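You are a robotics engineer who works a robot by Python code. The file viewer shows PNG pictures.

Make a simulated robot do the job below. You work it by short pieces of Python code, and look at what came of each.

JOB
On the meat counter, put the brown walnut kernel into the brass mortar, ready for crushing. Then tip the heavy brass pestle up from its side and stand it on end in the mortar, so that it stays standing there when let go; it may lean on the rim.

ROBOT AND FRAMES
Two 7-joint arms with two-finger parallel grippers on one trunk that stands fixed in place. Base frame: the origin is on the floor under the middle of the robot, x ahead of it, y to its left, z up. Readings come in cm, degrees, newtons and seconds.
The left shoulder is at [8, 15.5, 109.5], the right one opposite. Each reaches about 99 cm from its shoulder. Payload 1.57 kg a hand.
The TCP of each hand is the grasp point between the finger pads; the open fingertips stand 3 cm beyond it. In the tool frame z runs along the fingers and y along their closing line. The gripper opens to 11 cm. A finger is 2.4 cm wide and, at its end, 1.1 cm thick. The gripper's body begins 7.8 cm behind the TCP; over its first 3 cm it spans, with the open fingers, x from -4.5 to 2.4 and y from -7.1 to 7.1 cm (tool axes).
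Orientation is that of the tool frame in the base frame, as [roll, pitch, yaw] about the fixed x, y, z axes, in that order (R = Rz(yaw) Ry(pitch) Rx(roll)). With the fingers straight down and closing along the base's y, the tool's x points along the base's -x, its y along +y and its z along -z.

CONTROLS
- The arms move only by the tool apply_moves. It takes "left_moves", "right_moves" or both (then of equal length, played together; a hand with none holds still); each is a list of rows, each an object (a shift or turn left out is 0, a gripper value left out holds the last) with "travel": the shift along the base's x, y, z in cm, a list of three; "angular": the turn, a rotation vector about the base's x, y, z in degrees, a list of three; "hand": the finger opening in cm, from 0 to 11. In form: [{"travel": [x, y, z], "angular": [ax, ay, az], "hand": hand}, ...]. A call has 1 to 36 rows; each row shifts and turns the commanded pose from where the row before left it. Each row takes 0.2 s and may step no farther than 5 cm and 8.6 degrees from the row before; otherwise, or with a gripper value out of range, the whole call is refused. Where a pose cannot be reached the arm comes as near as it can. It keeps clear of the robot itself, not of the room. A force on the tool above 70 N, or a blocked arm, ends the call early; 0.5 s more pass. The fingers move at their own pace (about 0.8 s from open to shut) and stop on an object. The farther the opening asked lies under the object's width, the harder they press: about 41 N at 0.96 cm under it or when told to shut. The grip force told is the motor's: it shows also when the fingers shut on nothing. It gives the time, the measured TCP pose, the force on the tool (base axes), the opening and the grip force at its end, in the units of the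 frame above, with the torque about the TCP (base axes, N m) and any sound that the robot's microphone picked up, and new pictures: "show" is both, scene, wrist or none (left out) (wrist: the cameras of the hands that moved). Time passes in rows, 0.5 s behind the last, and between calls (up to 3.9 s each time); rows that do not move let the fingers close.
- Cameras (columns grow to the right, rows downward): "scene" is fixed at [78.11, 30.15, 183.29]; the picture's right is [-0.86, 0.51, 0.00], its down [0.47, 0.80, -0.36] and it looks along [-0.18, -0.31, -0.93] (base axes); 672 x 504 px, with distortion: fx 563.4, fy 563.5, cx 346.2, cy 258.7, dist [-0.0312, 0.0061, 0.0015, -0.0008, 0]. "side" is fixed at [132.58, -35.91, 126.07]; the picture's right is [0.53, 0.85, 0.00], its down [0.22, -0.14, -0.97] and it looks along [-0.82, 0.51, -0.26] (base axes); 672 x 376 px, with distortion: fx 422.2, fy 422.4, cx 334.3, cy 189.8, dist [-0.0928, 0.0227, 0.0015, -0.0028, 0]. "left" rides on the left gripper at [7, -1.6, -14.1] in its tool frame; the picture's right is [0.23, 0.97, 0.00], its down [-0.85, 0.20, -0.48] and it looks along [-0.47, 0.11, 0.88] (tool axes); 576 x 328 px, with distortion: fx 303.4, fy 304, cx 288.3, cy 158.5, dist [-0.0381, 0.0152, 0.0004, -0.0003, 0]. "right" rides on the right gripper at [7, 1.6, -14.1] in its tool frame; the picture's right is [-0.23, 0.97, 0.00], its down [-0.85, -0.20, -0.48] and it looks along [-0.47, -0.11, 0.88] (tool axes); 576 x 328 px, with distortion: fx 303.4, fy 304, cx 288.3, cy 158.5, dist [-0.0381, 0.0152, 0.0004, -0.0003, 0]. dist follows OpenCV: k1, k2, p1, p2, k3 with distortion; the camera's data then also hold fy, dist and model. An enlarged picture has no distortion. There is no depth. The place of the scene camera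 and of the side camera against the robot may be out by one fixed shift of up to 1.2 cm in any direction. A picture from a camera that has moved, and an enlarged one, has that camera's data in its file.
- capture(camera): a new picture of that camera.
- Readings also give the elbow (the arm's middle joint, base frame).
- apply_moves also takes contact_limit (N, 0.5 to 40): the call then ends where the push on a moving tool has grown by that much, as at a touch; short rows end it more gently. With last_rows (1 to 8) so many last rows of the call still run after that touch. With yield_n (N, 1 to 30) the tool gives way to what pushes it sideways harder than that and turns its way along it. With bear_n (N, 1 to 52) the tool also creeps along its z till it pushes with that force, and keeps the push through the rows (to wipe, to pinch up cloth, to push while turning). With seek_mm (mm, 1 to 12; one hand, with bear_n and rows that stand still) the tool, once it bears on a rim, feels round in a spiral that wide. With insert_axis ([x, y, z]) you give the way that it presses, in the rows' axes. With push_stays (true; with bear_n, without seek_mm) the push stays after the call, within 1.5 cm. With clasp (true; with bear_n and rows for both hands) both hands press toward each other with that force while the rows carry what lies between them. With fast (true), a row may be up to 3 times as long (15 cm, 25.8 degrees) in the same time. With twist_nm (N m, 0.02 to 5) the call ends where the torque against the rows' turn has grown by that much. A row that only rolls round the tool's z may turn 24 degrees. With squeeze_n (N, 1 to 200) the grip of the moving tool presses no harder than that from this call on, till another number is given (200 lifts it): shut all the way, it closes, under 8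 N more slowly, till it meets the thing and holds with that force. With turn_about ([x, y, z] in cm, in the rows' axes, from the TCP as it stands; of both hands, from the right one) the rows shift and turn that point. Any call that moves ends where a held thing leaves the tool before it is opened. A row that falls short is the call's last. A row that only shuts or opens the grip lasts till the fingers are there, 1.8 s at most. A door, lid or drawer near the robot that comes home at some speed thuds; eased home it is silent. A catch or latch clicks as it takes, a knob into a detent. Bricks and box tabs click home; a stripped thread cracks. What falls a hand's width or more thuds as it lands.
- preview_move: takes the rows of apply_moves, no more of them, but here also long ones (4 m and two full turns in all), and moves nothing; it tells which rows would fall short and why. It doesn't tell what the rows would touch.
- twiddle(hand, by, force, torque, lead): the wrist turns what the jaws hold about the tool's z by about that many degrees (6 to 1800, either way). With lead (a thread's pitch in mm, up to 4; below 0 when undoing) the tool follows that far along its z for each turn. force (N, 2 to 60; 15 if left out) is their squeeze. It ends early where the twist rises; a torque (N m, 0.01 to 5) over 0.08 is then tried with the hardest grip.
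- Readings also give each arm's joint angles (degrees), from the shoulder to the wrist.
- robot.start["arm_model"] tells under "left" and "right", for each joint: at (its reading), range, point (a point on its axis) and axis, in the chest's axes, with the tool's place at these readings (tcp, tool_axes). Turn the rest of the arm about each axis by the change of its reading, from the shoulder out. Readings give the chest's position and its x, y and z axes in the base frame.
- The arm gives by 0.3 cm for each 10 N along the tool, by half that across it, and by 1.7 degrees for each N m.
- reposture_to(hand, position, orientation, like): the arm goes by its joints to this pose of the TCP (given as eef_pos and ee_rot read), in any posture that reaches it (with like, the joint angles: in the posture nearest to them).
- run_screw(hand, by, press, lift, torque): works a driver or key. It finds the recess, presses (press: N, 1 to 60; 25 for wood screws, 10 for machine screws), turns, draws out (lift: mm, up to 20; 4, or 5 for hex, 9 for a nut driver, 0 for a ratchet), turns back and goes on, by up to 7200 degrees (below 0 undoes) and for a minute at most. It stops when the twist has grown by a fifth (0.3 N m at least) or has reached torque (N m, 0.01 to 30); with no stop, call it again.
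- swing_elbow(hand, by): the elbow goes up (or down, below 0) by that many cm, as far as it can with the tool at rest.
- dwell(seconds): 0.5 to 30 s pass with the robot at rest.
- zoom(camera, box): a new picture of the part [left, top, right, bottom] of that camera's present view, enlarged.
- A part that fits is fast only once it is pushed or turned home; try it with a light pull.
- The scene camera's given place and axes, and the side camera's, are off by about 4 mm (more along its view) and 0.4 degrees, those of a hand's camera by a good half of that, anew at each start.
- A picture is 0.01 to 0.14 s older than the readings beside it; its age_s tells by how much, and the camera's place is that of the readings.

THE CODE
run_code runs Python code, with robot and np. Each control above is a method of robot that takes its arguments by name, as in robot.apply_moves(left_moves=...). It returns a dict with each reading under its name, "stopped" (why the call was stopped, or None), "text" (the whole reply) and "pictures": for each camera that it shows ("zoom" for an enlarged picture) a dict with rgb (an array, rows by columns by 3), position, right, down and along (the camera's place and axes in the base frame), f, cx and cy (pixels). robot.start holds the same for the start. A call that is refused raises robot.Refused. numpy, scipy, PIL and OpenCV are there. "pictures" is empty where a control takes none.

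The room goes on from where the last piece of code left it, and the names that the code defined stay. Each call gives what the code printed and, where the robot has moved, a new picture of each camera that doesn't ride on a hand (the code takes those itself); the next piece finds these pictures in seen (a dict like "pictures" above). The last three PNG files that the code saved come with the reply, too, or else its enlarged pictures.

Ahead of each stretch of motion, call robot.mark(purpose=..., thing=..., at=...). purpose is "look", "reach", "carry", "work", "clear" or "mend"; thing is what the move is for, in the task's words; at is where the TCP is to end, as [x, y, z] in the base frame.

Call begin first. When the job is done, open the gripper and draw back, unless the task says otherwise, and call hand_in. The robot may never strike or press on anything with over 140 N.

Request:
begin()

```text
The code runs in /workdir/runs/start0.
clock: 0.0
left_eef_pos: [47.0, 20.66, 129.46]
left_ee_rot: [-179.9, 0.0, 180.0]
left_ft_force: [0.4, -0.3, -0.7]
left_torque: [0.03, -0.02, 0.0]
left_grip_width: 11.0
left_finger_force: 0.0
left_joint angles: [-4.9, 0.4, -1.7, 86.8, -9.2, 93.1, 2.7]
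left_elbow: [12.24, 21.55, 148.14]
right_eef_pos: [59.87, -17.72, 123.56]
right_ee_rot: [-179.9, -0.2, 180.0]
right_ft_force: [0.4, -0.1, 0.2]
right_torque: [-0.01, -0.01, -0.03]
right_grip_width: 10.97
right_finger_force: 0.0
right_joint angles: [-6.0, 19.7, -2.2, 72.1, -8.4, 88.8, 4.1]
right_elbow: [24.79, -19.43, 144.71]
chest position: [8.22, 0.04, 109.42]
chest axes: [[1.0, 0.0002, -0.0028], [-0.0002, 1.0, -0.0001], [0.0028, 0.0001, 1.0]]
at 0 s; pictures: scene, side
```

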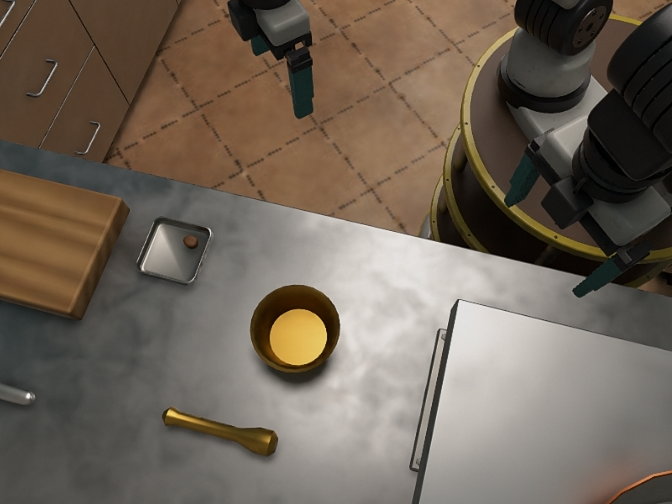

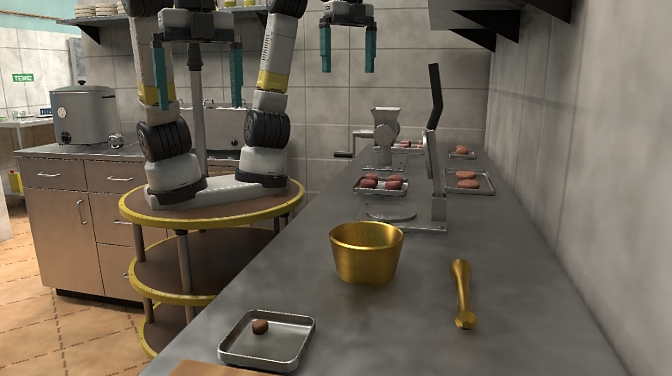

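```python
import cv2, json
from PIL import Image
print(robot.start.keys())
print({k:(v if k not in('pictures','text') else None) for k,v in robot.start.items()})
for k,p in robot.start['pictures'].items():
    print(k,{a:b for a,b in p.items() if a!='rgb'})
z1=robot.zoom(camera='scene',box=[130,270,360,480])
z2=robot.zoom(camera='side',box=[310,200,500,345])
z3=robot.zoom(camera='scene',box=[120,200,240,300])
for z in (z1,z2,z3):
    print({a:(b if a!='rgb' else b.shape) for a,b in z['pictures']['zoom'].items()})
```

```text
dict_keys(['stopped', 'text', 'clock', 'left_eef_pos', 'left_ee_rot', 'left_ft_force', 'left_torque', 'left_grip_width', 'left_finger_force', 'left_joint angles', 'left_elbow', 'right_eef_pos', 'right_ee_rot', 'right_ft_force', 'right_torque', 'right_grip_width', 'right_finger_force', 'right_joint angles', 'right_elbow', 'chest position', 'chest axes', 'pictures', 'arm_model'])
{'stopped': None, 'text': None, 'clock': 0.0, 'left_eef_pos': [47.0, 20.66, 129.46], 'left_ee_rot': [-179.9, 0.0, 180.0], 'left_ft_force': [0.4, -0.3, -0.7], 'left_torque': [0.03, -0.02, 0.0], 'left_grip_width': 11.0, 'left_finger_force': 0.0, 'left_joint angles': [-4.9, 0.4, -1.7, 86.8, -9.2, 93.1, 2.7], 'left_elbow': [12.24, 21.55, 148.14], 'right_eef_pos': [59.87, -17.72, 123.56], 'right_ee_rot': [-179.9, -0.2, 180.0], 'right_ft_force': [0.4, -0.1, 0.2], 'right_torque': [-0.01, -0.01, -0.03], 'right_grip_width': 10.97, 'right_finger_force': 0.0, 'right_joint angles': [-6.0, 19.7, -2.2, 72.1, -8.4, 88.8, 4.1], 'right_elbow': [24.79, -19.43, 144.71], 'chest position': [8.22, 0.04, 109.42], 'chest axes': [[1.0, 0.0002, -0.0028], [-0.0002, 1.0, -0.0001], [0.0028, 0.0001, 1.0]], 'pictures': None, 'arm_model': {'left': {'at': [-4.88, 0.39, -1.69, 86.83, -9.16, 93.14, 2.72], 'range':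 [[-129.0, 129.0], [-84.0, 118.0], [-147.0, 147.0], [2.0, 147.0], [-164.0, 164.0], [-115.0, 115.0], [-172.0, 172.0]], 'point': [[-0.27, 13.1, -14.77], [-0.31, 15.49, 0.04], [-0.26, 17.36, 11.65], [3.7, 21.5, 38.78], [14.6, 21.6, 43.24], [38.18, 20.48, 44.64], [38.21, 20.48, 37.64]], 'axis': [[-0.0028, 0.1592, 0.9872], [0.0855, 0.9837, -0.1584], [-0.0041, -0.1587, -0.9873], [0.0561, 0.9857, -0.1586], [-0.9971, 0.0471, -0.0595], [0.0472, 0.9989, 0.0003], [-0.0047, -0.0001, 1.0]], 'slides': [False, False, False, False, False, False, False], 'tcp': [38.29, 20.48, 20.34], 'tool_axes': [[-1.0, -0.0002, -0.0047], [-0.0002, 1.0, 0.0001], [0.0047, 0.0001, -1.0]]}, 'right': {'at': [-5.98, 19.7, -2.19, 72.06, -8.41, 88.8, 4.11], 'range': [[-129.0, 129.0], [-84.0, 118.0], [-147.0, 147.0], [2.0, 147.0], [-164.0, 164.0], [-115.0, 115.0], [-172.0, 172.0]], 'point': [[-0.27, -13.12, -14.77], [-0.31, -15.51, 0.03], [3.61, -16.87, 11.05], [16.36, -19.6, 35.51], [27.56, -19.36, 39.14], [51.15, -17.66, 38.75], [51.18, -17.66, 31.75]], 'axis': [[0.0028, 0.1594, -0.9872], [-0.1046, 0.9818, 0.1582], [0.3326, -0.1154, 0.936], [-0.0687, 0.9869, 0.1461], [0.9973, 0.0718, -0.0164], [-0.0718, 0.9974, -0.0002], [0.0046, 0.0001, -1.0]], 'slides': [False, False, False, False, False, False, False], 'tcp': [51.26, -17.65, 14.45], 'tool_axes': [[-1.0, -0.0002, -0.0046], [-0.0002, 1.0, 0.0001], [0.0046, 0.0001, -1.0]]}}}
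scene {'position': array([ 78.11,  30.15, 183.29]), 'right': array([-0.8625,  0.506 ,  0.    ]), 'down': array([ 0.4717,  0.8041, -0.3619]), 'along': array([-0.1831, -0.3122, -0.9322]), 'f': 563.4, 'cx': 346.2, 'cy': 258.7, 'fy': 563.5, 'dist': array([-0.0312,  0.0061,  0.0015, -0.0008,  0.    ]), 'model': 'radial', 'age_s': 0.045}
right {'position': array([ 52.96, -15.89, 137.65]), 'right': array([ 0.2272,  0.9738, -0.0012]), 'down': array([ 0.8556, -0.199 ,  0.4778]), 'along': array([ 0.465 , -0.1095, -0.8785]), 'f': 303.4, 'cx': 288.3, 'cy': 158.5, 'fy': 304.0, 'dist': array([-0.0381,  0.0152,  0.0004, -0.0003,  0.    ]), 'model': 'radial', 'age_s': 0.024}
left {'position': array([ 40.08,  18.83, 143.62]), 'right': array([-0.228 ,  0.9736,  0.0012]), 'down': array([0.8558, 0.1999, 0.4772]), 'along': array([ 0.4643,  0.1098, -0.8788]), 'f': 303.4, 'cx': 288.3, 'cy': 158.5, 'fy': 304.0, 'dist': array([-0.0381,  0.0152,  0.0004, -0.0003,  0.    ]), 'model': 'radial', 'age_s': 0.018}
side {'position': array([132.58, -35.91, 126.07]), 'right': array([0.5284, 0.849 , 0.    ]), 'down': array([ 0.2177, -0.1355, -0.9666]), 'along': array([-0.8206,  0.5107, -0.2564]), 'f': 422.2, 'cx': 334.3, 'cy': 189.8, 'fy': 422.4, 'dist': array([-0.0928,  0.0227,  0.0015, -0.0028,  0.    ]), 'model': 'radial', 'age_s': 0.025}
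{'position': array([ 78.11,  30.15, 183.29]), 'right': array([-0.8625,  0.506 ,  0.    ]), 'down': array([ 0.4717,  0.8041, -0.3619]), 'along': array([-0.1831, -0.3122, -0.9322]), 'f': 1347.6, 'cx': 579.5, 'cy': -26.9, 'age_s': 0.045, 'rgb': (506, 672, 3)}
{'position': array([132.58, -35.91, 126.07]), 'right': array([0.5284, 0.849 , 0.    ]), 'down': array([ 0.2177, -0.1355, -0.9666]), 'along': array([-0.8206,  0.5107, -0.2564]), 'f': 1068.9, 'cx': 150.8, 'cy': -25.9, 'age_s': 0.025, 'rgb': (378, 672, 3)}
{'position': array([ 78.11,  30.15, 183.29]), 'right': array([-0.8625,  0.506 ,  0.    ]), 'down': array([ 0.4717,  0.8041, -0.3619]), 'along': array([-0.1831, -0.3122, -0.9322]), 'f': 2835.4, 'cx': 1175.0, 'cy': 297.4, 'age_s': 0.045, 'rgb': (506, 672, 3)}
at 0 s; pictures: 002_zoom.png, 003_zoom.png, 004_zoom.png
```

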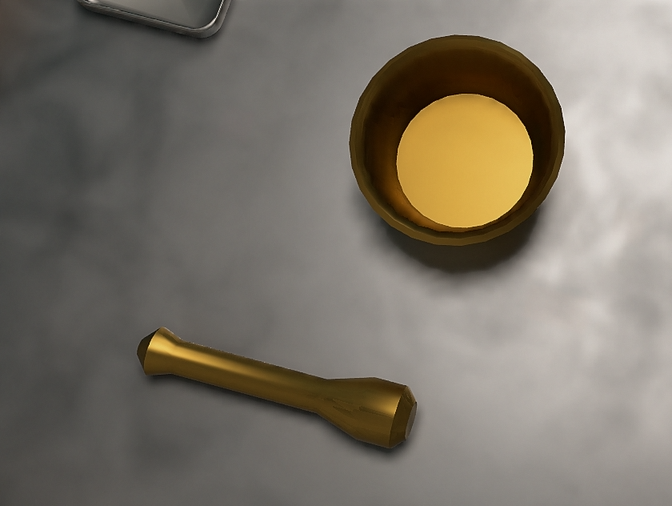

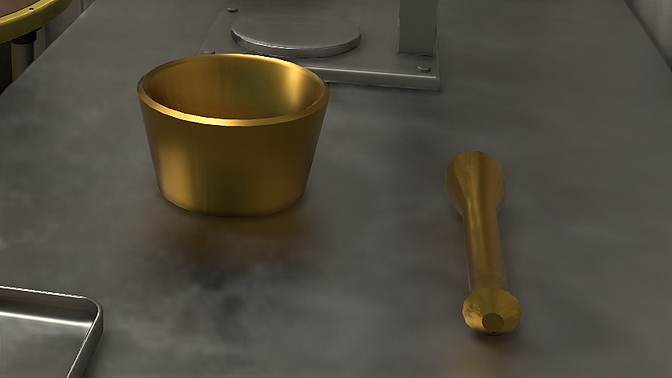

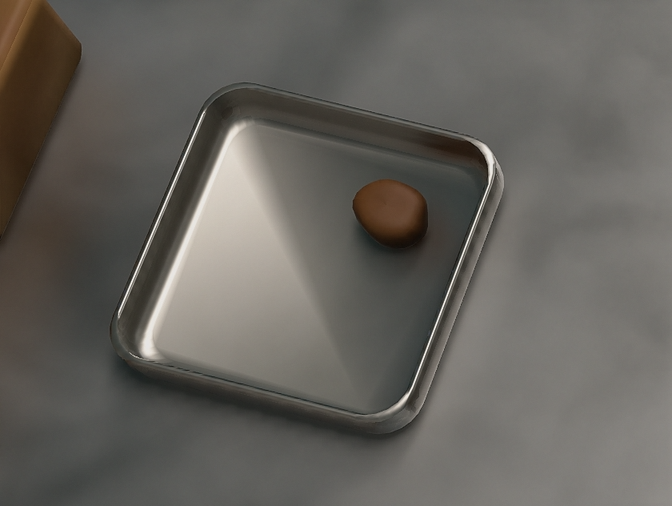

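```python
S=robot.start['pictures']
Z1,Z2,Z3=[z['pictures']['zoom'] for z in (z1,z2,z3)]
def save(p,name,s=1):
    im=Image.fromarray(p['rgb'] if isinstance(p,dict) else p)
    if s!=1: im=im.resize((int(im.width*s),int(im.height*s)),Image.LANCZOS)
    im.save(name)
Z4=robot.zoom(camera='side',box=[205,295,335,376])['pictures']['zoom']
print({a:(b if a!='rgb' else b.shape) for a,b in Z4.items()})
save(S['right'],'r.png',2);save(S['left'],'l.png',2);save(Z4,'z4.png')
```

```text
{'position': array([132.58, -35.91, 126.07]), 'right': array([0.5284, 0.849 , 0.    ]), 'down': array([ 0.2177, -0.1355, -0.9666]), 'along': array([-0.8206,  0.5107, -0.2564]), 'f': 1883.3, 'cx': 628.1, 'cy': -471.1, 'age_s': 0.025, 'rgb': (378, 672, 3)}
at 0 s; pictures: r.png, l.png, z4.png
```

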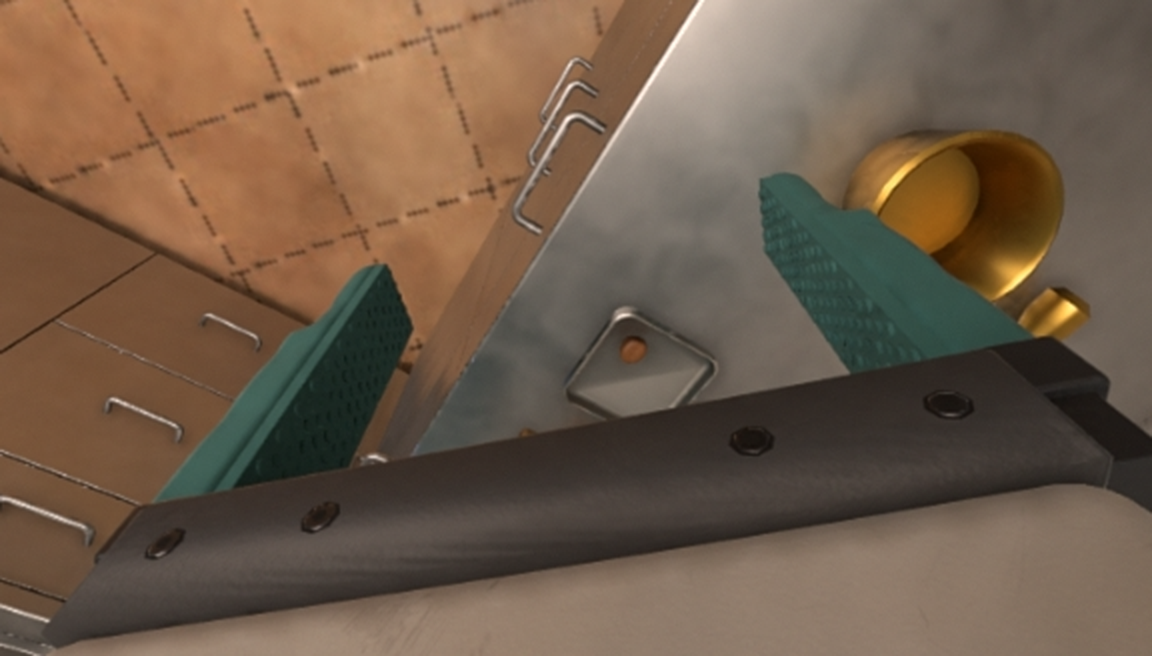

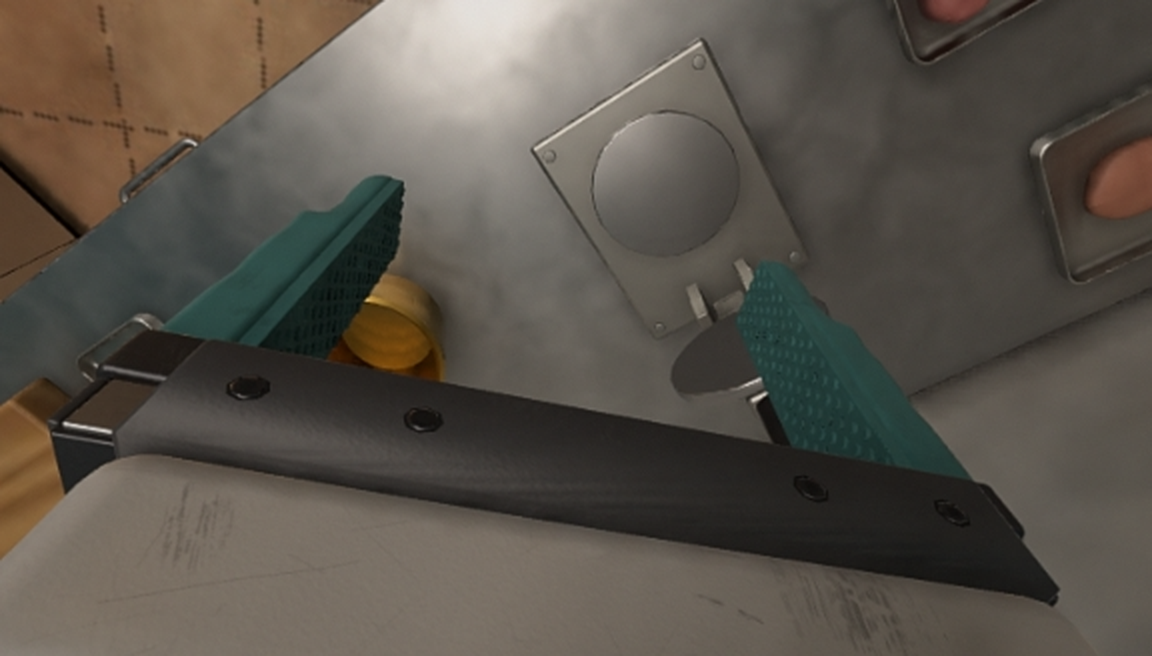

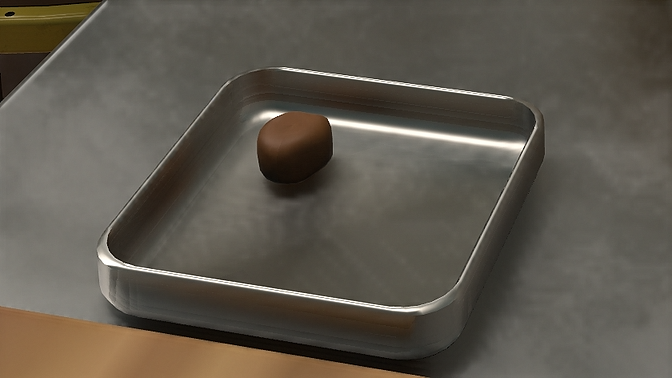

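```python
from scipy.optimize import least_squares
from scipy.spatial.transform import Rotation as Rot
def ray(p,u,v):
    if 'dist' in p and p['dist'] is not None:
        K=np.array([[p['f'],0,p['cx']],[0,p.get('fy',p['f']),p['cy']],[0,0,1]])
        x,y=cv2.undistortPoints(np.array([[[u,v]]],float),K,np.array(p['dist']))[0,0]
    else:
        x,y=(u-p['cx'])/p['f'],(v-p['cy'])/p.get('fy',p['f'])
    d=x*np.array(p['right'])+y*np.array(p['down'])+np.array(p['along'])
    return np.array(p['position'],float),d/np.linalg.norm(d)
def proj(p,X):
    X=np.atleast_2d(X)-np.array(p['position'])
    c=np.stack([X@p['right'],X@p['down'],X@p['along']],1)
    x,y=c[:,0]/c[:,2],c[:,1]/c[:,2]
    if 'dist' in p and p['dist'] is not None:
        k1,k2,p1,p2,k3=p['dist'];r2=x*x+y*y
        g=1+k1*r2+k2*r2**2+k3*r2**3
        x,y=x*g+2*p1*x*y+p2*(r2+2*x*x),y*g+p1*(r2+2*y*y)+2*p2*x*y
    return np.stack([p['cx']+p['f']*x,p['cy']+p.get('fy',p['f'])*y],1)
def tri(obs):
    A=np.zeros((3,3));b=np.zeros(3);R=[]
    for p,u,v in obs:
        o,d=ray(p,u,v);M=np.eye(3)-np.outer(d,d);A+=M;b+=M@o;R.append((o,M))
    X=np.linalg.solve(A,b)
    return X.round(2),[round(float(np.linalg.norm(M@(X-o))),2) for o,M in R]
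def onz(p,u,v,z):
    o,d=ray(p,u,v);return o+d*(z-o[2])/d[2]
print('kernel',tri([(Z3,390,213),(Z4,295,147)]),tri([(Z3,390,213),(Z4,295,147),(S['right'],316.2,174.3)]))
print('mortar rim centre',tri([(Z1,457,140),(Z2,233,88)]))
print('pestle knob tip',tri([(Z1,139,348),(Z2,493,323)]))
print('pestle knob widest',tri([(Z1,155,351),(Z2,491,311)]))
print('pestle head widest',tri([(Z1,398,416),(Z2,475,178)]))
Z5=robot.zoom(camera='scene',box=[150,385,295,475])['pictures']['zoom']
Z6=robot.zoom(camera='side',box=[400,248,530,340])['pictures']['zoom']
Z7=robot.zoom(camera='right',box=[400,50,576,180])['pictures']['zoom']
```

```text
kernel (array([ 82.26, -17.07,  91.84]), [0.04, 0.04]) (array([ 82.  , -17.25,  91.51]), [0.26, 0.34, 0.43])
mortar rim centre (array([74.04,  7.59, 98.24]), [0.06, 0.06])
pestle knob tip (array([98.34,  7.74, 92.28]), [0.06, 0.06])
pestle knob widest (array([97.52,  8.48, 92.35]), [0.03, 0.03])
pestle head widest (array([85.74, 20.19, 92.74]), [0.06, 0.06])
at 0 s; pictures: 006_zoom.png, 007_zoom.png, 008_zoom.png
```

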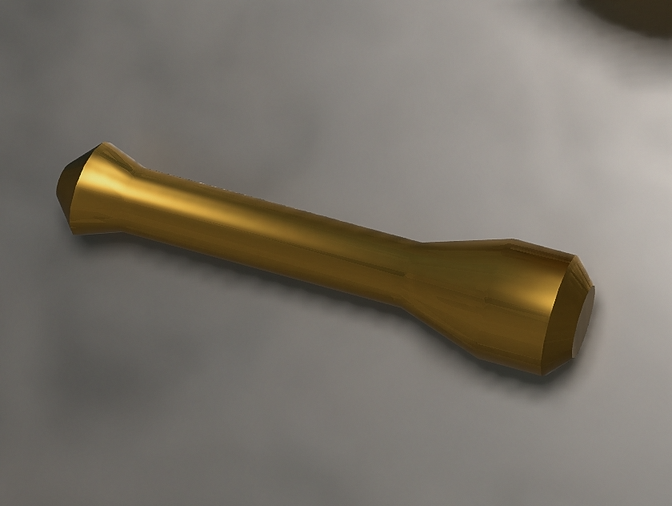

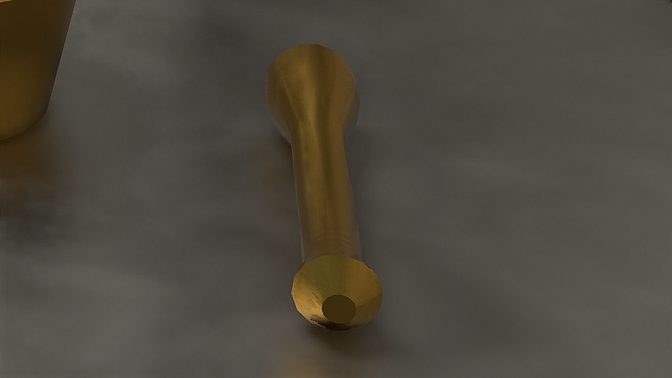

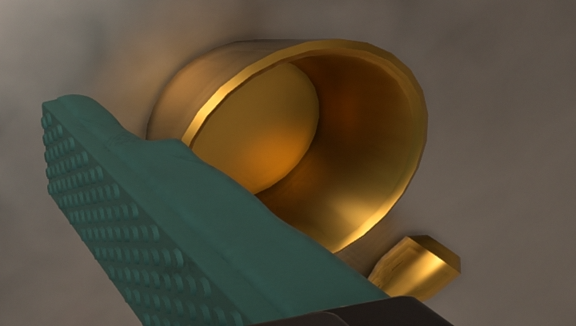

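```python
def fitcirc(obs,x0,fixz=None):
    def res(q):
        z=q[2] if fixz is None else fixz
        return [np.linalg.norm(onz(p,u,v,z)[:2]-q[:2])-q[3] for p,u,v in obs]
    r=least_squares(res,x0);return r.x.round(2),np.round(r.fun,2)
rim=[(Z1,350,145),(Z1,457,35),(Z1,565,135),(Z1,460,245),(Z2,137,88),(Z2,329,92),(Z2,232,53),(Z2,240,126)]
print('rim',fitcirc(rim,[74,7.6,98,7]))
rimR=[(Z7,427,120),(Z7,335,39),(Z7,390,51),(Z7,388,215),(Z7,230,79),(Z7,185,135)]
print('rim right cam',fitcirc(rimR,[74,7.6,98,7],98.3), fitcirc(rimR,[74,7.6,98,7],97.8))
fl=[(Z1,397,160),(Z1,533,160),(Z1,466,94),(Z1,465,227)]
for z in (90.5,91,91.5,92,92.5): print('floor',z,fitcirc(fl,[74,7.6,92,5],z))
base=[(Z2,232,216),(Z2,161,193),(Z2,303,196),(Z2,190,211),(Z2,275,212)]
for z in (89.5,90,90.5,91): print('base',z,fitcirc(base,[74,7.6,90,5],z))
# pestle profile
for nm,a,b,z in [('knobtip',(63,170),(57,200),92.3),('knob',(104,142),(72,234),92.35),('neck',(146,168),(126,232),92.4),('shaftend',(420,242),(402,308),92.6),('head1',(513,239),(477,359),92.7),('head2',(578,255),(541,375),92.74),('foot',(594,287),(573,358),92.76)]:
    A,B=onz(Z5,*a,z),onz(Z5,*b,z);print(nm,((A+B)/2).round(2),np.linalg.norm(A-B).round(2))
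print('knob tip',tri([(Z5,60,184),(Z6,338,309)]))
print('foot',tri([(Z5,584,322),(Z7,440,250)]))
# tray
for nm,a,b in [('c1',(232,86),(108,247)),('c2',(490,152),(258,72)),('c3',(402,407),(534,108)),('c4',(116,349),(443,302))]:
    print(nm,tri([(Z3,*a),(Z4,*b)]))
for a in [(353,204),(362,186),(385,179),(410,186),(426,202),(428,228),(415,243),(398,248),(378,242),(360,223)]:
    print(onz(Z3,*a,91.84).round(2))
```

```text
rim (array([73.97,  7.52, 98.4 ,  7.03]), array([-0.11, -0.08, -0.08, -0.09, -0.11, -0.12,  0.27,  0.33]))
rim right cam (array([73.22,  6.76, 98.06,  6.87]), array([-0.07, -0.01,  0.04,  0.04,  0.04, -0.04])) (array([73.47,  7.05, 98.48,  6.96]), array([-0.07, -0.01,  0.04,  0.04,  0.04, -0.04]))
floor 90.5 (array([73.89,  7.09, 91.9 ,  4.76]), array([ 0.01,  0.01, -0.01, -0.01]))
floor 91 (array([73.91,  7.22, 92.  ,  4.73]), array([ 0.01,  0.01, -0.01, -0.01]))
floor 91.5 (array([73.94,  7.34, 91.99,  4.71]), array([ 0.01,  0.01, -0.01, -0.01]))
floor 92 (array([73.96,  7.46, 92.  ,  4.68]), array([ 0.01,  0.01, -0.01, -0.01]))
floor 92.5 (array([73.98,  7.59, 92.  ,  4.65]), array([ 0.01,  0.01, -0.01, -0.01]))
base 89.5 (array([ 71.63,   9.27, -26.85,   5.81]), array([-0.11, -0.05,  0.01,  0.12,  0.02]))
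base 90 (array([ 72.47,   8.65, -26.87,   5.73]), array([-0.11, -0.05,  0.01,  0.12,  0.02]))
base 90.5 (array([73.3 ,  8.03, 89.77,  5.65]), array([-0.11, -0.05,  0.01,  0.12,  0.02]))
base 91 (array([74.13,  7.42, 90.  ,  5.57]), array([-0.1 , -0.04,  0.01,  0.12,  0.02]))
knobtip [98.41  7.83 92.3 ] 0.99
knob [97.62  8.41 92.35] 3.11
neck [96.37  9.61 92.4 ] 2.14
shaftend [89.39 16.54 92.6 ] 2.16
head1 [87.3  18.65 92.7 ] 3.94
head2 [85.67 20.19 92.74] 3.94
foot [85.1  20.81 92.76] 2.32
knob tip (array([98.32,  7.75, 92.33]), [0.09, 0.09])
foot (array([85.21, 20.67, 91.73]), [0.06, 0.06])
c1 (array([ 85.04, -23.93,  92.53]), [0.11, 0.11])
c2 (array([ 78.32, -16.91,  92.52]), [0.2, 0.2])
c3 (array([ 84.94, -10.  ,  92.36]), [0.14, 0.14])
c4 (array([ 92.39, -16.86,  92.56]), [0.02, 0.02])
[ 83.22 -18.08  91.84]
[ 82.66 -18.55  91.84]
[ 81.85 -18.39  91.84]
[ 81.21 -17.7   91.84]
[ 80.98 -16.86  91.84]
[ 81.34 -15.92  91.84]
[ 81.97 -15.64  91.84]
[ 82.56 -15.77  91.84]
[ 83.06 -16.32  91.84]
[ 83.31 -17.3   91.84]
at 0 s; pictures: none, as the robot has not moved
```

```python
Z8=robot.zoom(camera='side',box=[300,0,560,240])['pictures']['zoom']
Z9=robot.zoom(camera='left',box=[250,5,450,225])['pictures']['zoom']
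Z10=robot.zoom(camera='scene',box=[380,280,520,504])['pictures']['zoom']
for z in (90,90.5,91,91.5): print(z,onz(S['right'],316.2,174.3,z).round(2))
print(onz(S['scene'],0,142,90.8),onz(S['scene'],420,236,90.8))
print('wall',onz(S['side'],637,376,90.8),onz(S['side'],485,150,90.8))
```

```text
90 [ 82.56 -17.58  90.  ]
90.5 [ 82.25 -17.56  90.5 ]
91 [ 81.94 -17.54  91.  ]
91.5 [ 81.63 -17.53  91.5 ]
[105.53131743 -55.82177334  90.8       ] [46.33628816  2.09900999 90.8       ]
wall [117.04042215  18.6822529   90.8       ] [ -7.39058399 143.23755304  90.8       ]
at 0 s; pictures: 009_zoom.png, 010_zoom.png, 011_zoom.png
```

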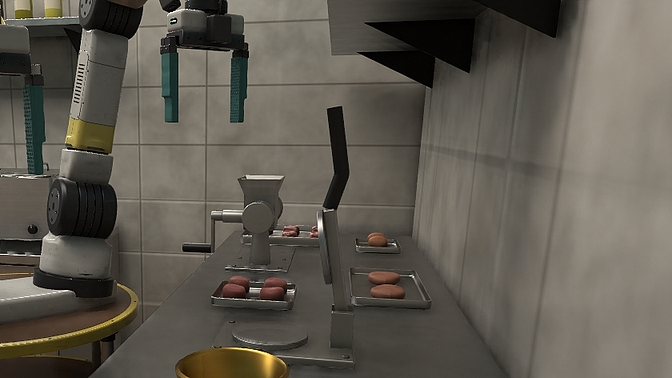

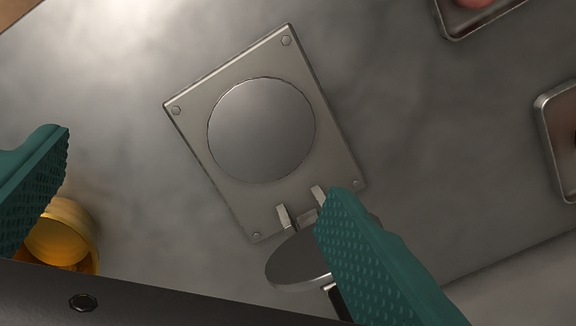

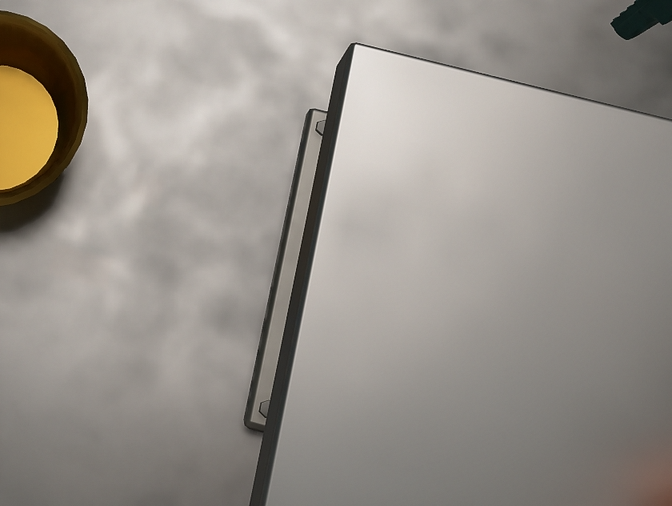

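```python
print('bolt near wall',tri([(Z2,424,68),(Z10,268,409)]),[onz(Z9,257,236,z).round(2) for z in (91,91.5,92,92.5)])
print('bolt front',tri([(Z2,208,52),(Z10,324,128)]),[onz(Z9,177,110,z).round(2) for z in (91,91.5,92,92.5)])
print('far bolt',tri([(Z2,232,10),(Z9,286,41)]))
# shelf: front edge runs along the counter
U=np.array([0.7125,-0.7017,0]);N=np.array([0.7017,0.7125,0]);EZ=np.array([0,0,1.])
o,d=ray(Z8,330,54);o2,d2=ray(Z8,327,2)
nn=np.cross(d,U);nn/=np.linalg.norm(nn);print(nn@d2)
oc,dc=ray(Z10,337,65);t=((o-oc)@nn)/(dc@nn);print('shelf lower corner',oc+t*dc)
# press handle top: in the plane u = const through the press's middle
pm=onz(Z9,262,130,92.5);print('press mid',pm)
for a in [(335,107),(343,175),(330,207),(320,212),(340,310)]:
    o,d=ray(Z8,*a);t=((pm-o)@U)/(d@U);print(a,(o+t*d).round(1))
AM=robot.start['arm_model'];CP=np.array(robot.start['chest position']);CA=np.array(robot.start['chest axes']).T
def fk(h,q,pts=False):
    m=AM[h];R=np.eye(3);t=np.zeros(3);P=[]
    for i in range(7):
        a=np.array(m['axis'][i]);a=a/np.linalg.norm(a);p=np.array(m['point'][i])
        P.append(CP+CA@(R@p+t))
        Ri=Rot.from_rotvec(a*np.radians(q[i]-m['at'][i])).as_matrix()
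        t=t+R@(p-Ri@p);R=R@Ri
    X=CP+CA@(R@np.array(m['tcp'])+t);Rt=CA@R@np.array(m['tool_axes']).T
    return (X,Rt,np.array(P)) if pts else (X,Rt)
for h in('left','right'):print(fk(h,AM[h]['at'],True))
```

```text
bolt near wall (array([67.4 , 34.04, 92.7 ]), [0.04, 0.04]) [array([67.17, 33.82, 91.  ]), array([66.92, 33.68, 91.5 ]), array([66.66, 33.53, 92.  ]), array([66.4 , 33.39, 92.5 ])]
bolt front (array([53.27, 19.9 , 92.68]), [0.01, 0.01]) [array([52.96, 19.65, 91.  ]), array([52.84, 19.64, 91.5 ]), array([52.71, 19.63, 92.  ]), array([52.59, 19.62, 92.5 ])]
far bolt (array([42.99, 29.74, 92.6 ]), [0.39, 0.39])
-0.003265242927140175
shelf lower corner [ 67.99802657  25.25590272 150.95665705]
press mid [52.60245537 29.79370487 92.5       ]
(335, 107) [ 59.4  36.7 129.7]
(343, 175) [ 60.7  38.  119.6]
(330, 207) [ 59.5  36.8 114.6]
(320, 212) [ 58.5  35.7 113.8]
(340, 310) [61.3 38.6 97.9]
(array([ 46.562856,  20.529692, 129.65074 ]), array([[-1.00001312e+00, -3.99720000e-04,  1.89998000e-03],
       [-4.00470000e-04,  9.99999970e-01,  9.40000000e-07],
       [-1.89998000e-03,  5.60000000e-07, -1.00001317e+00]]), array([[  7.906024,  13.138469,  94.649446],
       [  7.907014,  15.529942, 109.459319],
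       [  7.989148,  17.401113, 121.068992],
       [ 12.024284,  21.544618, 148.18749 ],
       [ 22.936752,  21.647244, 152.61696 ],
       [ 46.520896,  20.5321  , 153.951048],
       [ 46.531296,  20.531406, 146.950964]]))
(array([ 59.52399 , -17.598303, 123.728237]), array([[-1.00001284e+00, -3.99720000e-04,  1.79998000e-03],
       [-4.00460000e-04,  9.99999970e-01,  9.20000000e-07],
       [-1.79998000e-03,  5.60000000e-07, -1.00001289e+00]]), array([[  7.911268, -13.081531,  94.652068],
       [  7.913186, -15.470059, 109.452419],
       [ 11.864314, -16.828173, 120.461579],
       [ 24.683348, -19.553177, 144.886152],
       [ 35.893464, -19.310574, 148.484768],
       [ 59.482032, -17.605895, 148.028546],
       [ 59.492432, -17.606589, 141.028462]]))
at 0 s; pictures: none, as the robot has not moved
```

```python
Z11=robot.zoom(camera='right',box=[268,147,364,202])['pictures']['zoom']
def kmask(p,seed,th=1.35):
    im=cv2.GaussianBlur(p['rgb'].astype(np.float32),(0,0),1.0)
    m=((im[...,0]+1)/(im[...,1]+1)>th).astype(np.uint8)
    m=cv2.morphologyEx(m,cv2.MORPH_OPEN,np.ones((3,3),np.uint8))
    n,l=cv2.connectedComponents(m);m=(l==l[seed[1],seed[0]]).astype(np.uint8)
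    c=max(cv2.findContours(m,cv2.RETR_EXTERNAL,cv2.CHAIN_APPROX_NONE)[0],key=len)
    return cv2.convexHull(c)[:,0].astype(float)
sd=proj(Z11,[82,-17.5,91])[0].astype(int)
KO=[(Z3,kmask(Z3,(390,213),1.25)),(Z4,kmask(Z4,(295,147),1.25)),(Z11,kmask(Z11,sd,1.35))]
ang=np.linspace(0,2*np.pi,24,endpoint=False);D=np.stack([np.cos(ang),np.sin(ang)],1)
rs=np.random.RandomState(0);sp=rs.randn(6000,3);sp/=np.linalg.norm(sp,axis=1)[:,None]
def kpts(q):
    e=q[4];s=sp/(np.abs(sp)**e).sum(1)[:,None]**(1/e)
    return Rot.from_euler('z',q[3],degrees=True).apply(s*q[:3])
def res(q):
    r=[]
    for (p,c),X in zip(KO,[[82.26,-17.07,91.84]]*2+[[81.9,-17.5,91.05]]):
        a=proj(p,kpts(q)+X)@D.T;b=c@D.T
        r+=list(((a.max(0)-a.min(0))-(b.max(0)-b.min(0)+1))[:12])
    return r
r=least_squares(res,[1.4,1.1,1,117,2.5],diff_step=1e-2);print(r.x,np.abs(r.fun).mean())
out=[]
for p,c in KO:
    im=p['rgb'].copy();cv2.polylines(im,[c.astype(np.int32)],True,(0,255,0),1);m=c.mean(0).astype(int)
    out.append(cv2.resize(im[m[1]-70:m[1]+70,m[0]-70:m[0]+70],None,fx=2.5,fy=2.5))
save(np.hstack(out),'k.png');save(Z11,'z11.png')
```

```text
[  1.28508303   1.06634042   1.11408829 144.32472048   2.72251412] 4.117019767123889
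at 0 s; pictures: k.png, z11.png
```

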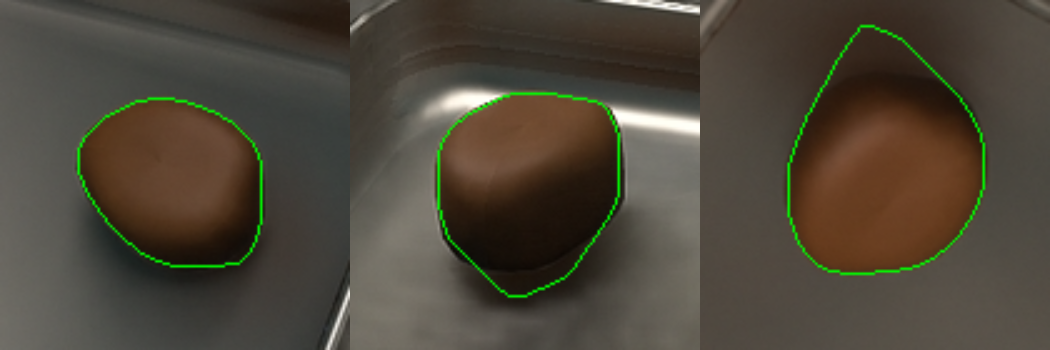

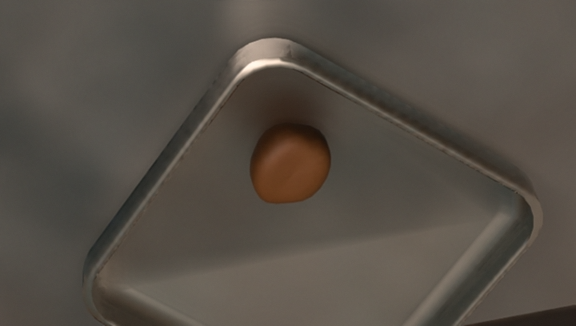

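```python
from scipy.spatial.transform import Slerp
from scipy.interpolate import CubicSpline, PchipInterpolator
R0=Rot.from_matrix(np.diag([-1.,1,-1]))
def ori(psi,th,flip=False,roll=0):
    r=Rot.from_euler('z',psi,degrees=True)*Rot.from_euler('x',roll,degrees=True)*Rot.from_euler('y',-th,degrees=True)*R0
    return r*Rot.from_euler('z',180,degrees=True) if flip else r
last=robot.start
def pose(h,r=None):
    r=r or last
    return np.array(r[h+'_eef_pos'],float),Rot.from_euler('xyz',r[h+'_ee_rot'],degrees=True)
def torows(P,Rs,H=None):
    rows=[]
    for i in range(1,len(P)):
        row={'travel':[float(x) for x in P[i]-P[i-1]],'angular':[float(x) for x in (Rs[i]*Rs[i-1].inv()).as_rotvec(degrees=True)]}
        if H is not None: row['hand']=float(H[i])
        rows.append(row)
    return rows
def ease(n,a=0.25):
    t=(np.arange(n)+.5)/n;v=np.minimum(1,np.minimum(t,1-t)/a);return np.r_[0,np.cumsum(v)/v.sum()]
def bez(C,s):
    from math import comb
    C=np.array(C,float);n=len(C)-1;t=np.linspace(0,1,400)
    B=sum(comb(n,i)*np.outer(t**i*(1-t)**(n-i),C[i]) for i in range(n+1))
    L=np.r_[0,np.cumsum(np.linalg.norm(np.diff(B,axis=0),axis=1))]
    return np.stack([np.interp(s*L[-1],L,B[:,k]) for k in range(3)],1)
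def path(h,ctrl,R1,n,hand=None,rend=1.0,start=None):
    p0,r0=start or pose(h);s=ease(n);P=bez([p0]+list(ctrl),s)
    Rs=Slerp([0,1],Rot.concatenate([r0,R1]))(np.clip(s/rend,0,1))
    return torows(P,Rs,None if hand is None else [hand]*(n+1))
def mx(rows): return max(np.linalg.norm(r['travel']) for r in rows).round(2),max(np.linalg.norm(r['angular']) for r in rows).round(2)
K=np.array([81.95,-17.45,91.05])
for th in (5,10,15,20):
    Rk=ori(-55,th);G=np.array([K[0],K[1],90.7])-3*Rk.apply([0,0,1])
    rows=path('right',[[74,-16,116],G-7*Rk.apply([0,0,1])],Rk,12,3.6)+[{'travel':list(3.5*Rk.apply([0,0,1]))}]*2
    pv=robot.preview_move(right_moves=rows);print(th,pv['text'])
print(pv)
```

```text
5 every row is in reach
10 every row is in reach
15 every row is in reach
20 every row is in reach
{'stopped': None, 'text': 'every row is in reach', 'every row is in reach': '', 'pictures': {}}
at 0 s; pictures: scene, side
```

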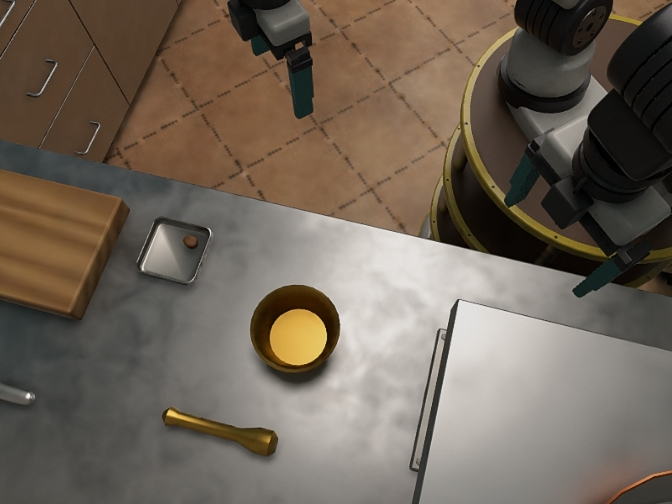

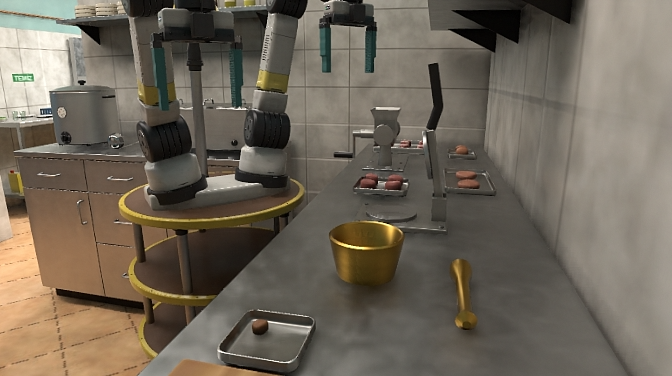

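```python
SH=np.array([-0.33,-0.33,-0.85])
KN=np.array([97.6,8.43,92.35])+SH;FT=np.array([85.1,20.81,92.76])+SH
AX=(KN-FT)/np.linalg.norm(KN-FT);print(AX,np.linalg.norm(KN-FT),np.degrees(np.arctan2(AX[1],AX[0])))
SHL=np.array([7.9,15.5,109.46]);SHR=SHL*[1,-1,1]
for j4 in (2,10,20,30,40,50):
    P=fk('left',[0,60,0,j4,0,40,0],True)[2];print(j4,np.linalg.norm(P[5]-P[1]).round(2))
for th in (5,10,15):
    Rk=ori(-55,th);G=np.array([K[0],K[1],90.7])-3*Rk.apply([0,0,1])
    print(th,[np.linalg.norm(G-(24.3+b)*Rk.apply([0,0,1])-SHR).round(1) for b in (0,7,11)])
def turnpath(h,ctrl,psi1,th1,spin,n,hand=None,roll=0):
    p0,r0=pose(h);s=ease(n);P=bez([p0]+list(ctrl),s)
    Rs=[r0]+[ori(psi1*t,th1*t,roll=roll*t)*Rot.from_euler('z',spin*t,degrees=True) for t in s[1:]]
    return torows(P,Rs,None if hand is None else [hand]*(n+1))
for s_ in (7.5,12,14.5,17.6):
  for psi in (-45,-37):
    for th in (0,15,25,35,40,45,50):
        Rg=ori(psi,th,True);z=Rg.apply([0,0,1]);G=FT+AX*s_-2*z
        dw=np.linalg.norm(G-24.3*z-SHL)
        if 74<dw<82:
            t=[robot.preview_move(left_moves=turnpath('left',[[65,15,112],G],psi,th,sp_,24))['text'][:70] for sp_ in (180,-180)]
            print(s_,psi,th,dw.round(1),t)
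```

```text
[ 0.71031614 -0.7034971  -0.02329837] 17.597798157724164 -44.723655939391726
2 74.12
10 74.39
20 74.21
30 73.48
40 72.18
50 70.34
5 [np.float64(73.2), np.float64(74.0), np.float64(74.7)]
10 [np.float64(71.8), np.float64(72.3), np.float64(72.8)]
15 [np.float64(70.5), np.float64(70.6), np.float64(71.0)]
7.5 -45 15 77.9 ['left hand would fall short: row 19, 20, 21, 22, 23, 24 (row 19: joint ', 'left hand would fall short: row 20, 21, 22, 23 (row 20: the arm is str']
7.5 -45 25 75.0 ['left hand would fall short: row 19, 20, 21, 22, 23, 24 (row 19: joint ', 'left hand would fall short: row 24 (row 24: the arm is stretched; shor']
7.5 -37 15 77.2 ['left hand would fall short: row 19, 20, 21, 22, 23, 24 (row 19: joint ', 'left hand would fall short: row 21, 22, 23 (row 21: the arm is stretch']
12 -45 15 80.9 ['left hand would fall short: row 18, 19, 20, 21, 22, 23, 24 (row 18: jo', 'left hand would fall short: row 19, 20, 21, 22, 23 (row 19: the arm is']
12 -45 25 77.9 ['left hand would fall short: row 19, 20, 21, 22, 23, 24 (row 19: joint ', 'left hand would fall short: row 21, 22, 23 (row 21: the arm is stretch']
12 -45 35 75.2 ['left hand would fall short: row 19, 20, 21, 22, 23, 24 (row 19: joint ', 'left hand would fall short: row 23 (row 23: the arm is stretched; shor']
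12 -37 15 80.3 ['left hand would fall short: row 19, 20, 21, 22, 23, 24 (row 19: joint ', 'left hand would fall short: row 19, 20, 21, 22, 23 (row 19: the arm is']
12 -37 25 76.8 ['left hand would fall short: row 20, 21, 22, 23, 24 (row 20: joint 7 at', 'left hand would fall short: row 21, 22, 23 (row 21: the arm is stretch']
14.5 -45 25 79.6 ['left hand would fall short: row 19, 20, 21, 22, 23, 24 (row 19: joint ', 'left hand would fall short: row 20, 21, 22, 23 (row 20: the arm is str']
14.5 -45 35 76.8 ['left hand would fall short: row 19, 20, 21, 22, 23, 24 (row 19: joint ', 'left hand would fall short: row 22, 23 (row 22: the arm is stretched; ']
14.5 -45 40 75.6 ['left hand would fall short: row 19, 20, 21, 22, 23, 24 (row 19: joint ', 'left hand would fall short: row 23 (row 23: the arm is stretched; shor']
14.5 -45 45 74.4 ['left hand would fall short: row 19, 20, 21, 22, 23, 24 (row 19: joint ', 'every row is in reach']
14.5 -37 25 78.5 ['left hand would fall short: row 19, 20, 21, 22, 23, 24 (row 19: joint ', 'left hand would fall short: row 20, 21, 22, 23 (row 20: the arm is str']
14.5 -37 35 75.3 ['left hand would fall short: row 20, 21, 22, 23, 24 (row 20: joint 7 at', 'left hand would fall short: row 23 (row 23: the arm is stretched; shor']
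17.6 -45 25 81.7 ['left hand would fall short: row 18, 19, 20, 21, 22, 23, 24 (row 18: jo', 'left hand would fall short: row 19, 20, 21, 22, 23 (row 19: the arm is']
17.6 -45 35 78.9 ['left hand would fall short: row 19, 20, 21, 22, 23, 24 (row 19: joint ', 'left hand would fall short: row 20, 21, 22, 23 (row 20: the arm is str']
17.6 -45 40 77.6 ['left hand would fall short: row 19, 20, 21, 22, 23, 24 (row 19: joint ', 'left hand would fall short: row 21, 22, 23 (row 21: the arm is stretch']
17.6 -45 45 76.4 ['left hand would fall short: row 19, 20, 21, 22, 23, 24 (row 19: joint ', 'left hand would fall short: row 22, 23 (row 22: the arm is stretched; ']
17.6 -45 50 75.4 ['left hand would fall short: row 19, 20, 21, 22, 23, 24 (row 19: joint ', 'left hand would fall short: row 23, 24 (row 23: the arm is stretched; ']
17.6 -37 25 80.7 ['left hand would fall short: row 19, 20, 21, 22, 23, 24 (row 19: joint ', 'left hand would fall short: row 19, 20, 21, 22, 23 (row 19: the arm is']
17.6 -37 35 77.4 ['left hand would fall short: row 20, 21, 22, 23, 24 (row 20: joint 7 at', 'left hand would fall short: row 21, 22, 23 (row 21: the arm is stretch']
17.6 -37 40 76.0 ['left hand would fall short: row 20, 21, 22, 23, 24 (row 20: joint 7 at', 'left hand would fall short: row 22, 23 (row 22: the arm is stretched; ']
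17.6 -37 45 74.6 ['left hand would fall short: row 20, 21, 22, 23, 24 (row 20: joint 7 at', 'every row is in reach']
at 0 s; pictures: scene, side
```

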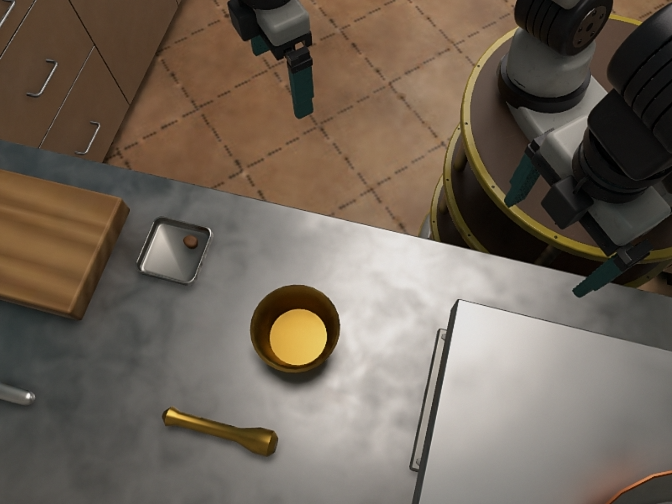

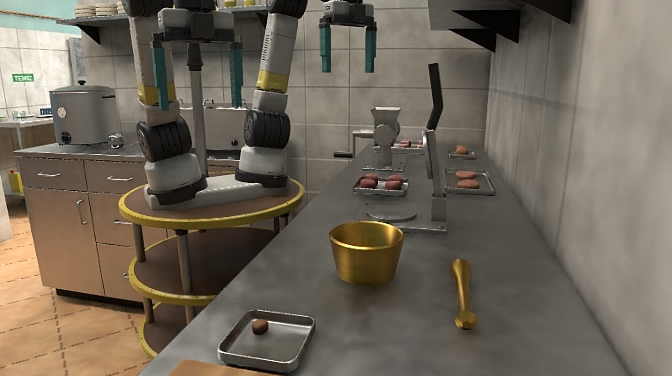

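```python
def brief(r,h):
    print({k:v for k,v in r.items() if k.startswith(h) or k in('stopped','clock') or 'sound' in k})
Rk=ori(-57,10);zk=Rk.apply([0,0,1]);Gk=np.array([K[0],K[1],90.65])-3*zk
robot.mark(purpose='reach',thing='walnut kernel',at=[float(x) for x in Gk])
rows=path('right',[[76,-15,114],Gk-5.5*zk],Rk,13,3.4,rend=0.95);print(mx(rows))
last=robot.apply_moves(right_moves=rows,show='wrist');print(last['text'])
cmdR=(Gk-5.5*zk,Rk);print(cmdR[0])
W1=robot.capture(camera='right')['pictures']['right']
def overlay(p,pts,name,s=2):
    im=cv2.resize(p['rgb'],None,fx=s,fy=s,interpolation=cv2.INTER_CUBIC)
    for u,v in proj(p,np.array(pts)): cv2.circle(im,(int(round((u+.5)*s-.5)),int(round((v+.5)*s-.5))),2,(255,0,255),-1)
    save(im,name)
def tips(h,w):
    p,r=pose(h);return [p+r.apply([a,b*w/2,3]) for a in(-1.2,1.2) for b in(-1,1)]
overlay(W1,[K]+tips('right',last['right_grip_width']),'w.png')
Za=robot.zoom(camera='side',box=[195,255,335,370])['pictures']['zoom']
overlay(Za,np.array([K]+tips('right',last['right_grip_width']))-SH,'s.png',1.5)
```

```text
(np.float64(3.41), np.float64(6.23))
clock: 3.8
left_eef_pos: [47.0, 20.66, 129.44]
left_ee_rot: [-179.9, 0.0, 180.0]
left_ft_force: [0.2, 0.1, 0.0]
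left_torque: [0.0, 0.03, -0.01]
left_grip_width: 11.0
left_finger_force: 0.0
left_joint angles: [-4.9, 0.3, -1.7, 86.9, -9.2, 93.2, 2.8]
left_elbow: [12.11, 21.59, 148.13]
right_eef_pos: [81.03, -16.1, 99.05]
right_ee_rot: [-179.9, 10.3, 123.3]
right_ft_force: [-0.3, -0.3, -0.1]
right_torque: [0.01, -0.01, 0.02]
right_grip_width: 3.41
right_finger_force: 0.2
right_joint angles: [-9.3, 59.8, -14.7, 43.0, -5.6, 72.9, 60.1]
right_elbow: [43.49, -13.63, 126.52]
right joints allow a turn about the tool's z of: [120.0, -240.0]
chest position: [8.46, 0.11, 109.5]
chest axes: [[1.0, 0.0, -0.0035], [0.0, 1.0, -0.0003], [0.0035, 0.0003, 1.0]]
[ 81.1461076  -16.21211427  99.0208659 ]
at 4 s; pictures: scene, side, w.png, s.png
```

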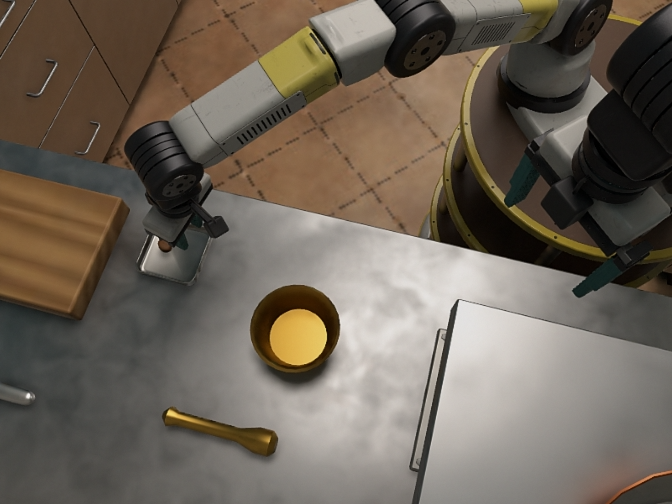

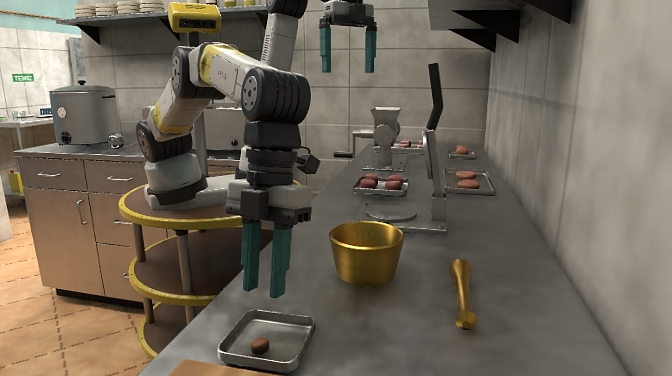

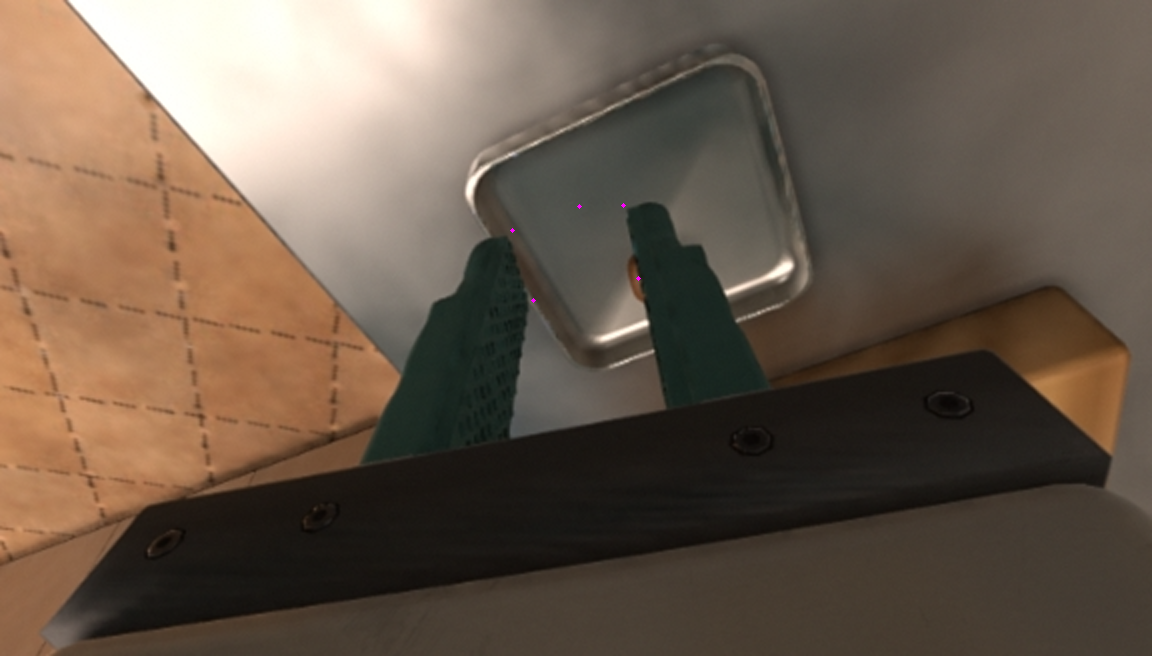

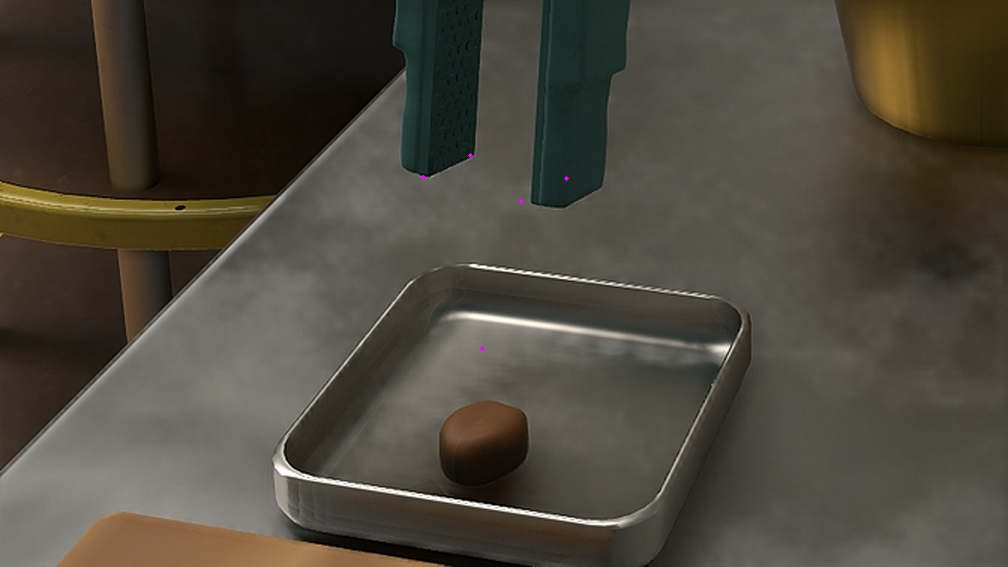

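```python
Zb=robot.zoom(camera='side',box=[205,295,335,376])['pictures']['zoom']
Zc=robot.zoom(camera='scene',box=[120,200,240,300])['pictures']['zoom']
Zd=robot.zoom(camera='right',box=[220,10,420,200])['pictures']['zoom']
print(onz(Za,484/1.5,443/1.5,91.84), proj(Zb,onz(Za,484/1.5,443/1.5,91.84)),proj(Zc,onz(Za,484/1.5,443/1.5,91.84)))
```

```text
[ 86.51044421 -18.78628288  91.84      ] [[294.33527942 234.78816965]] [[258.20505676 231.76581328]]
at 4 s; pictures: 069_zoom.png, 070_zoom.png, 071_zoom.png
```

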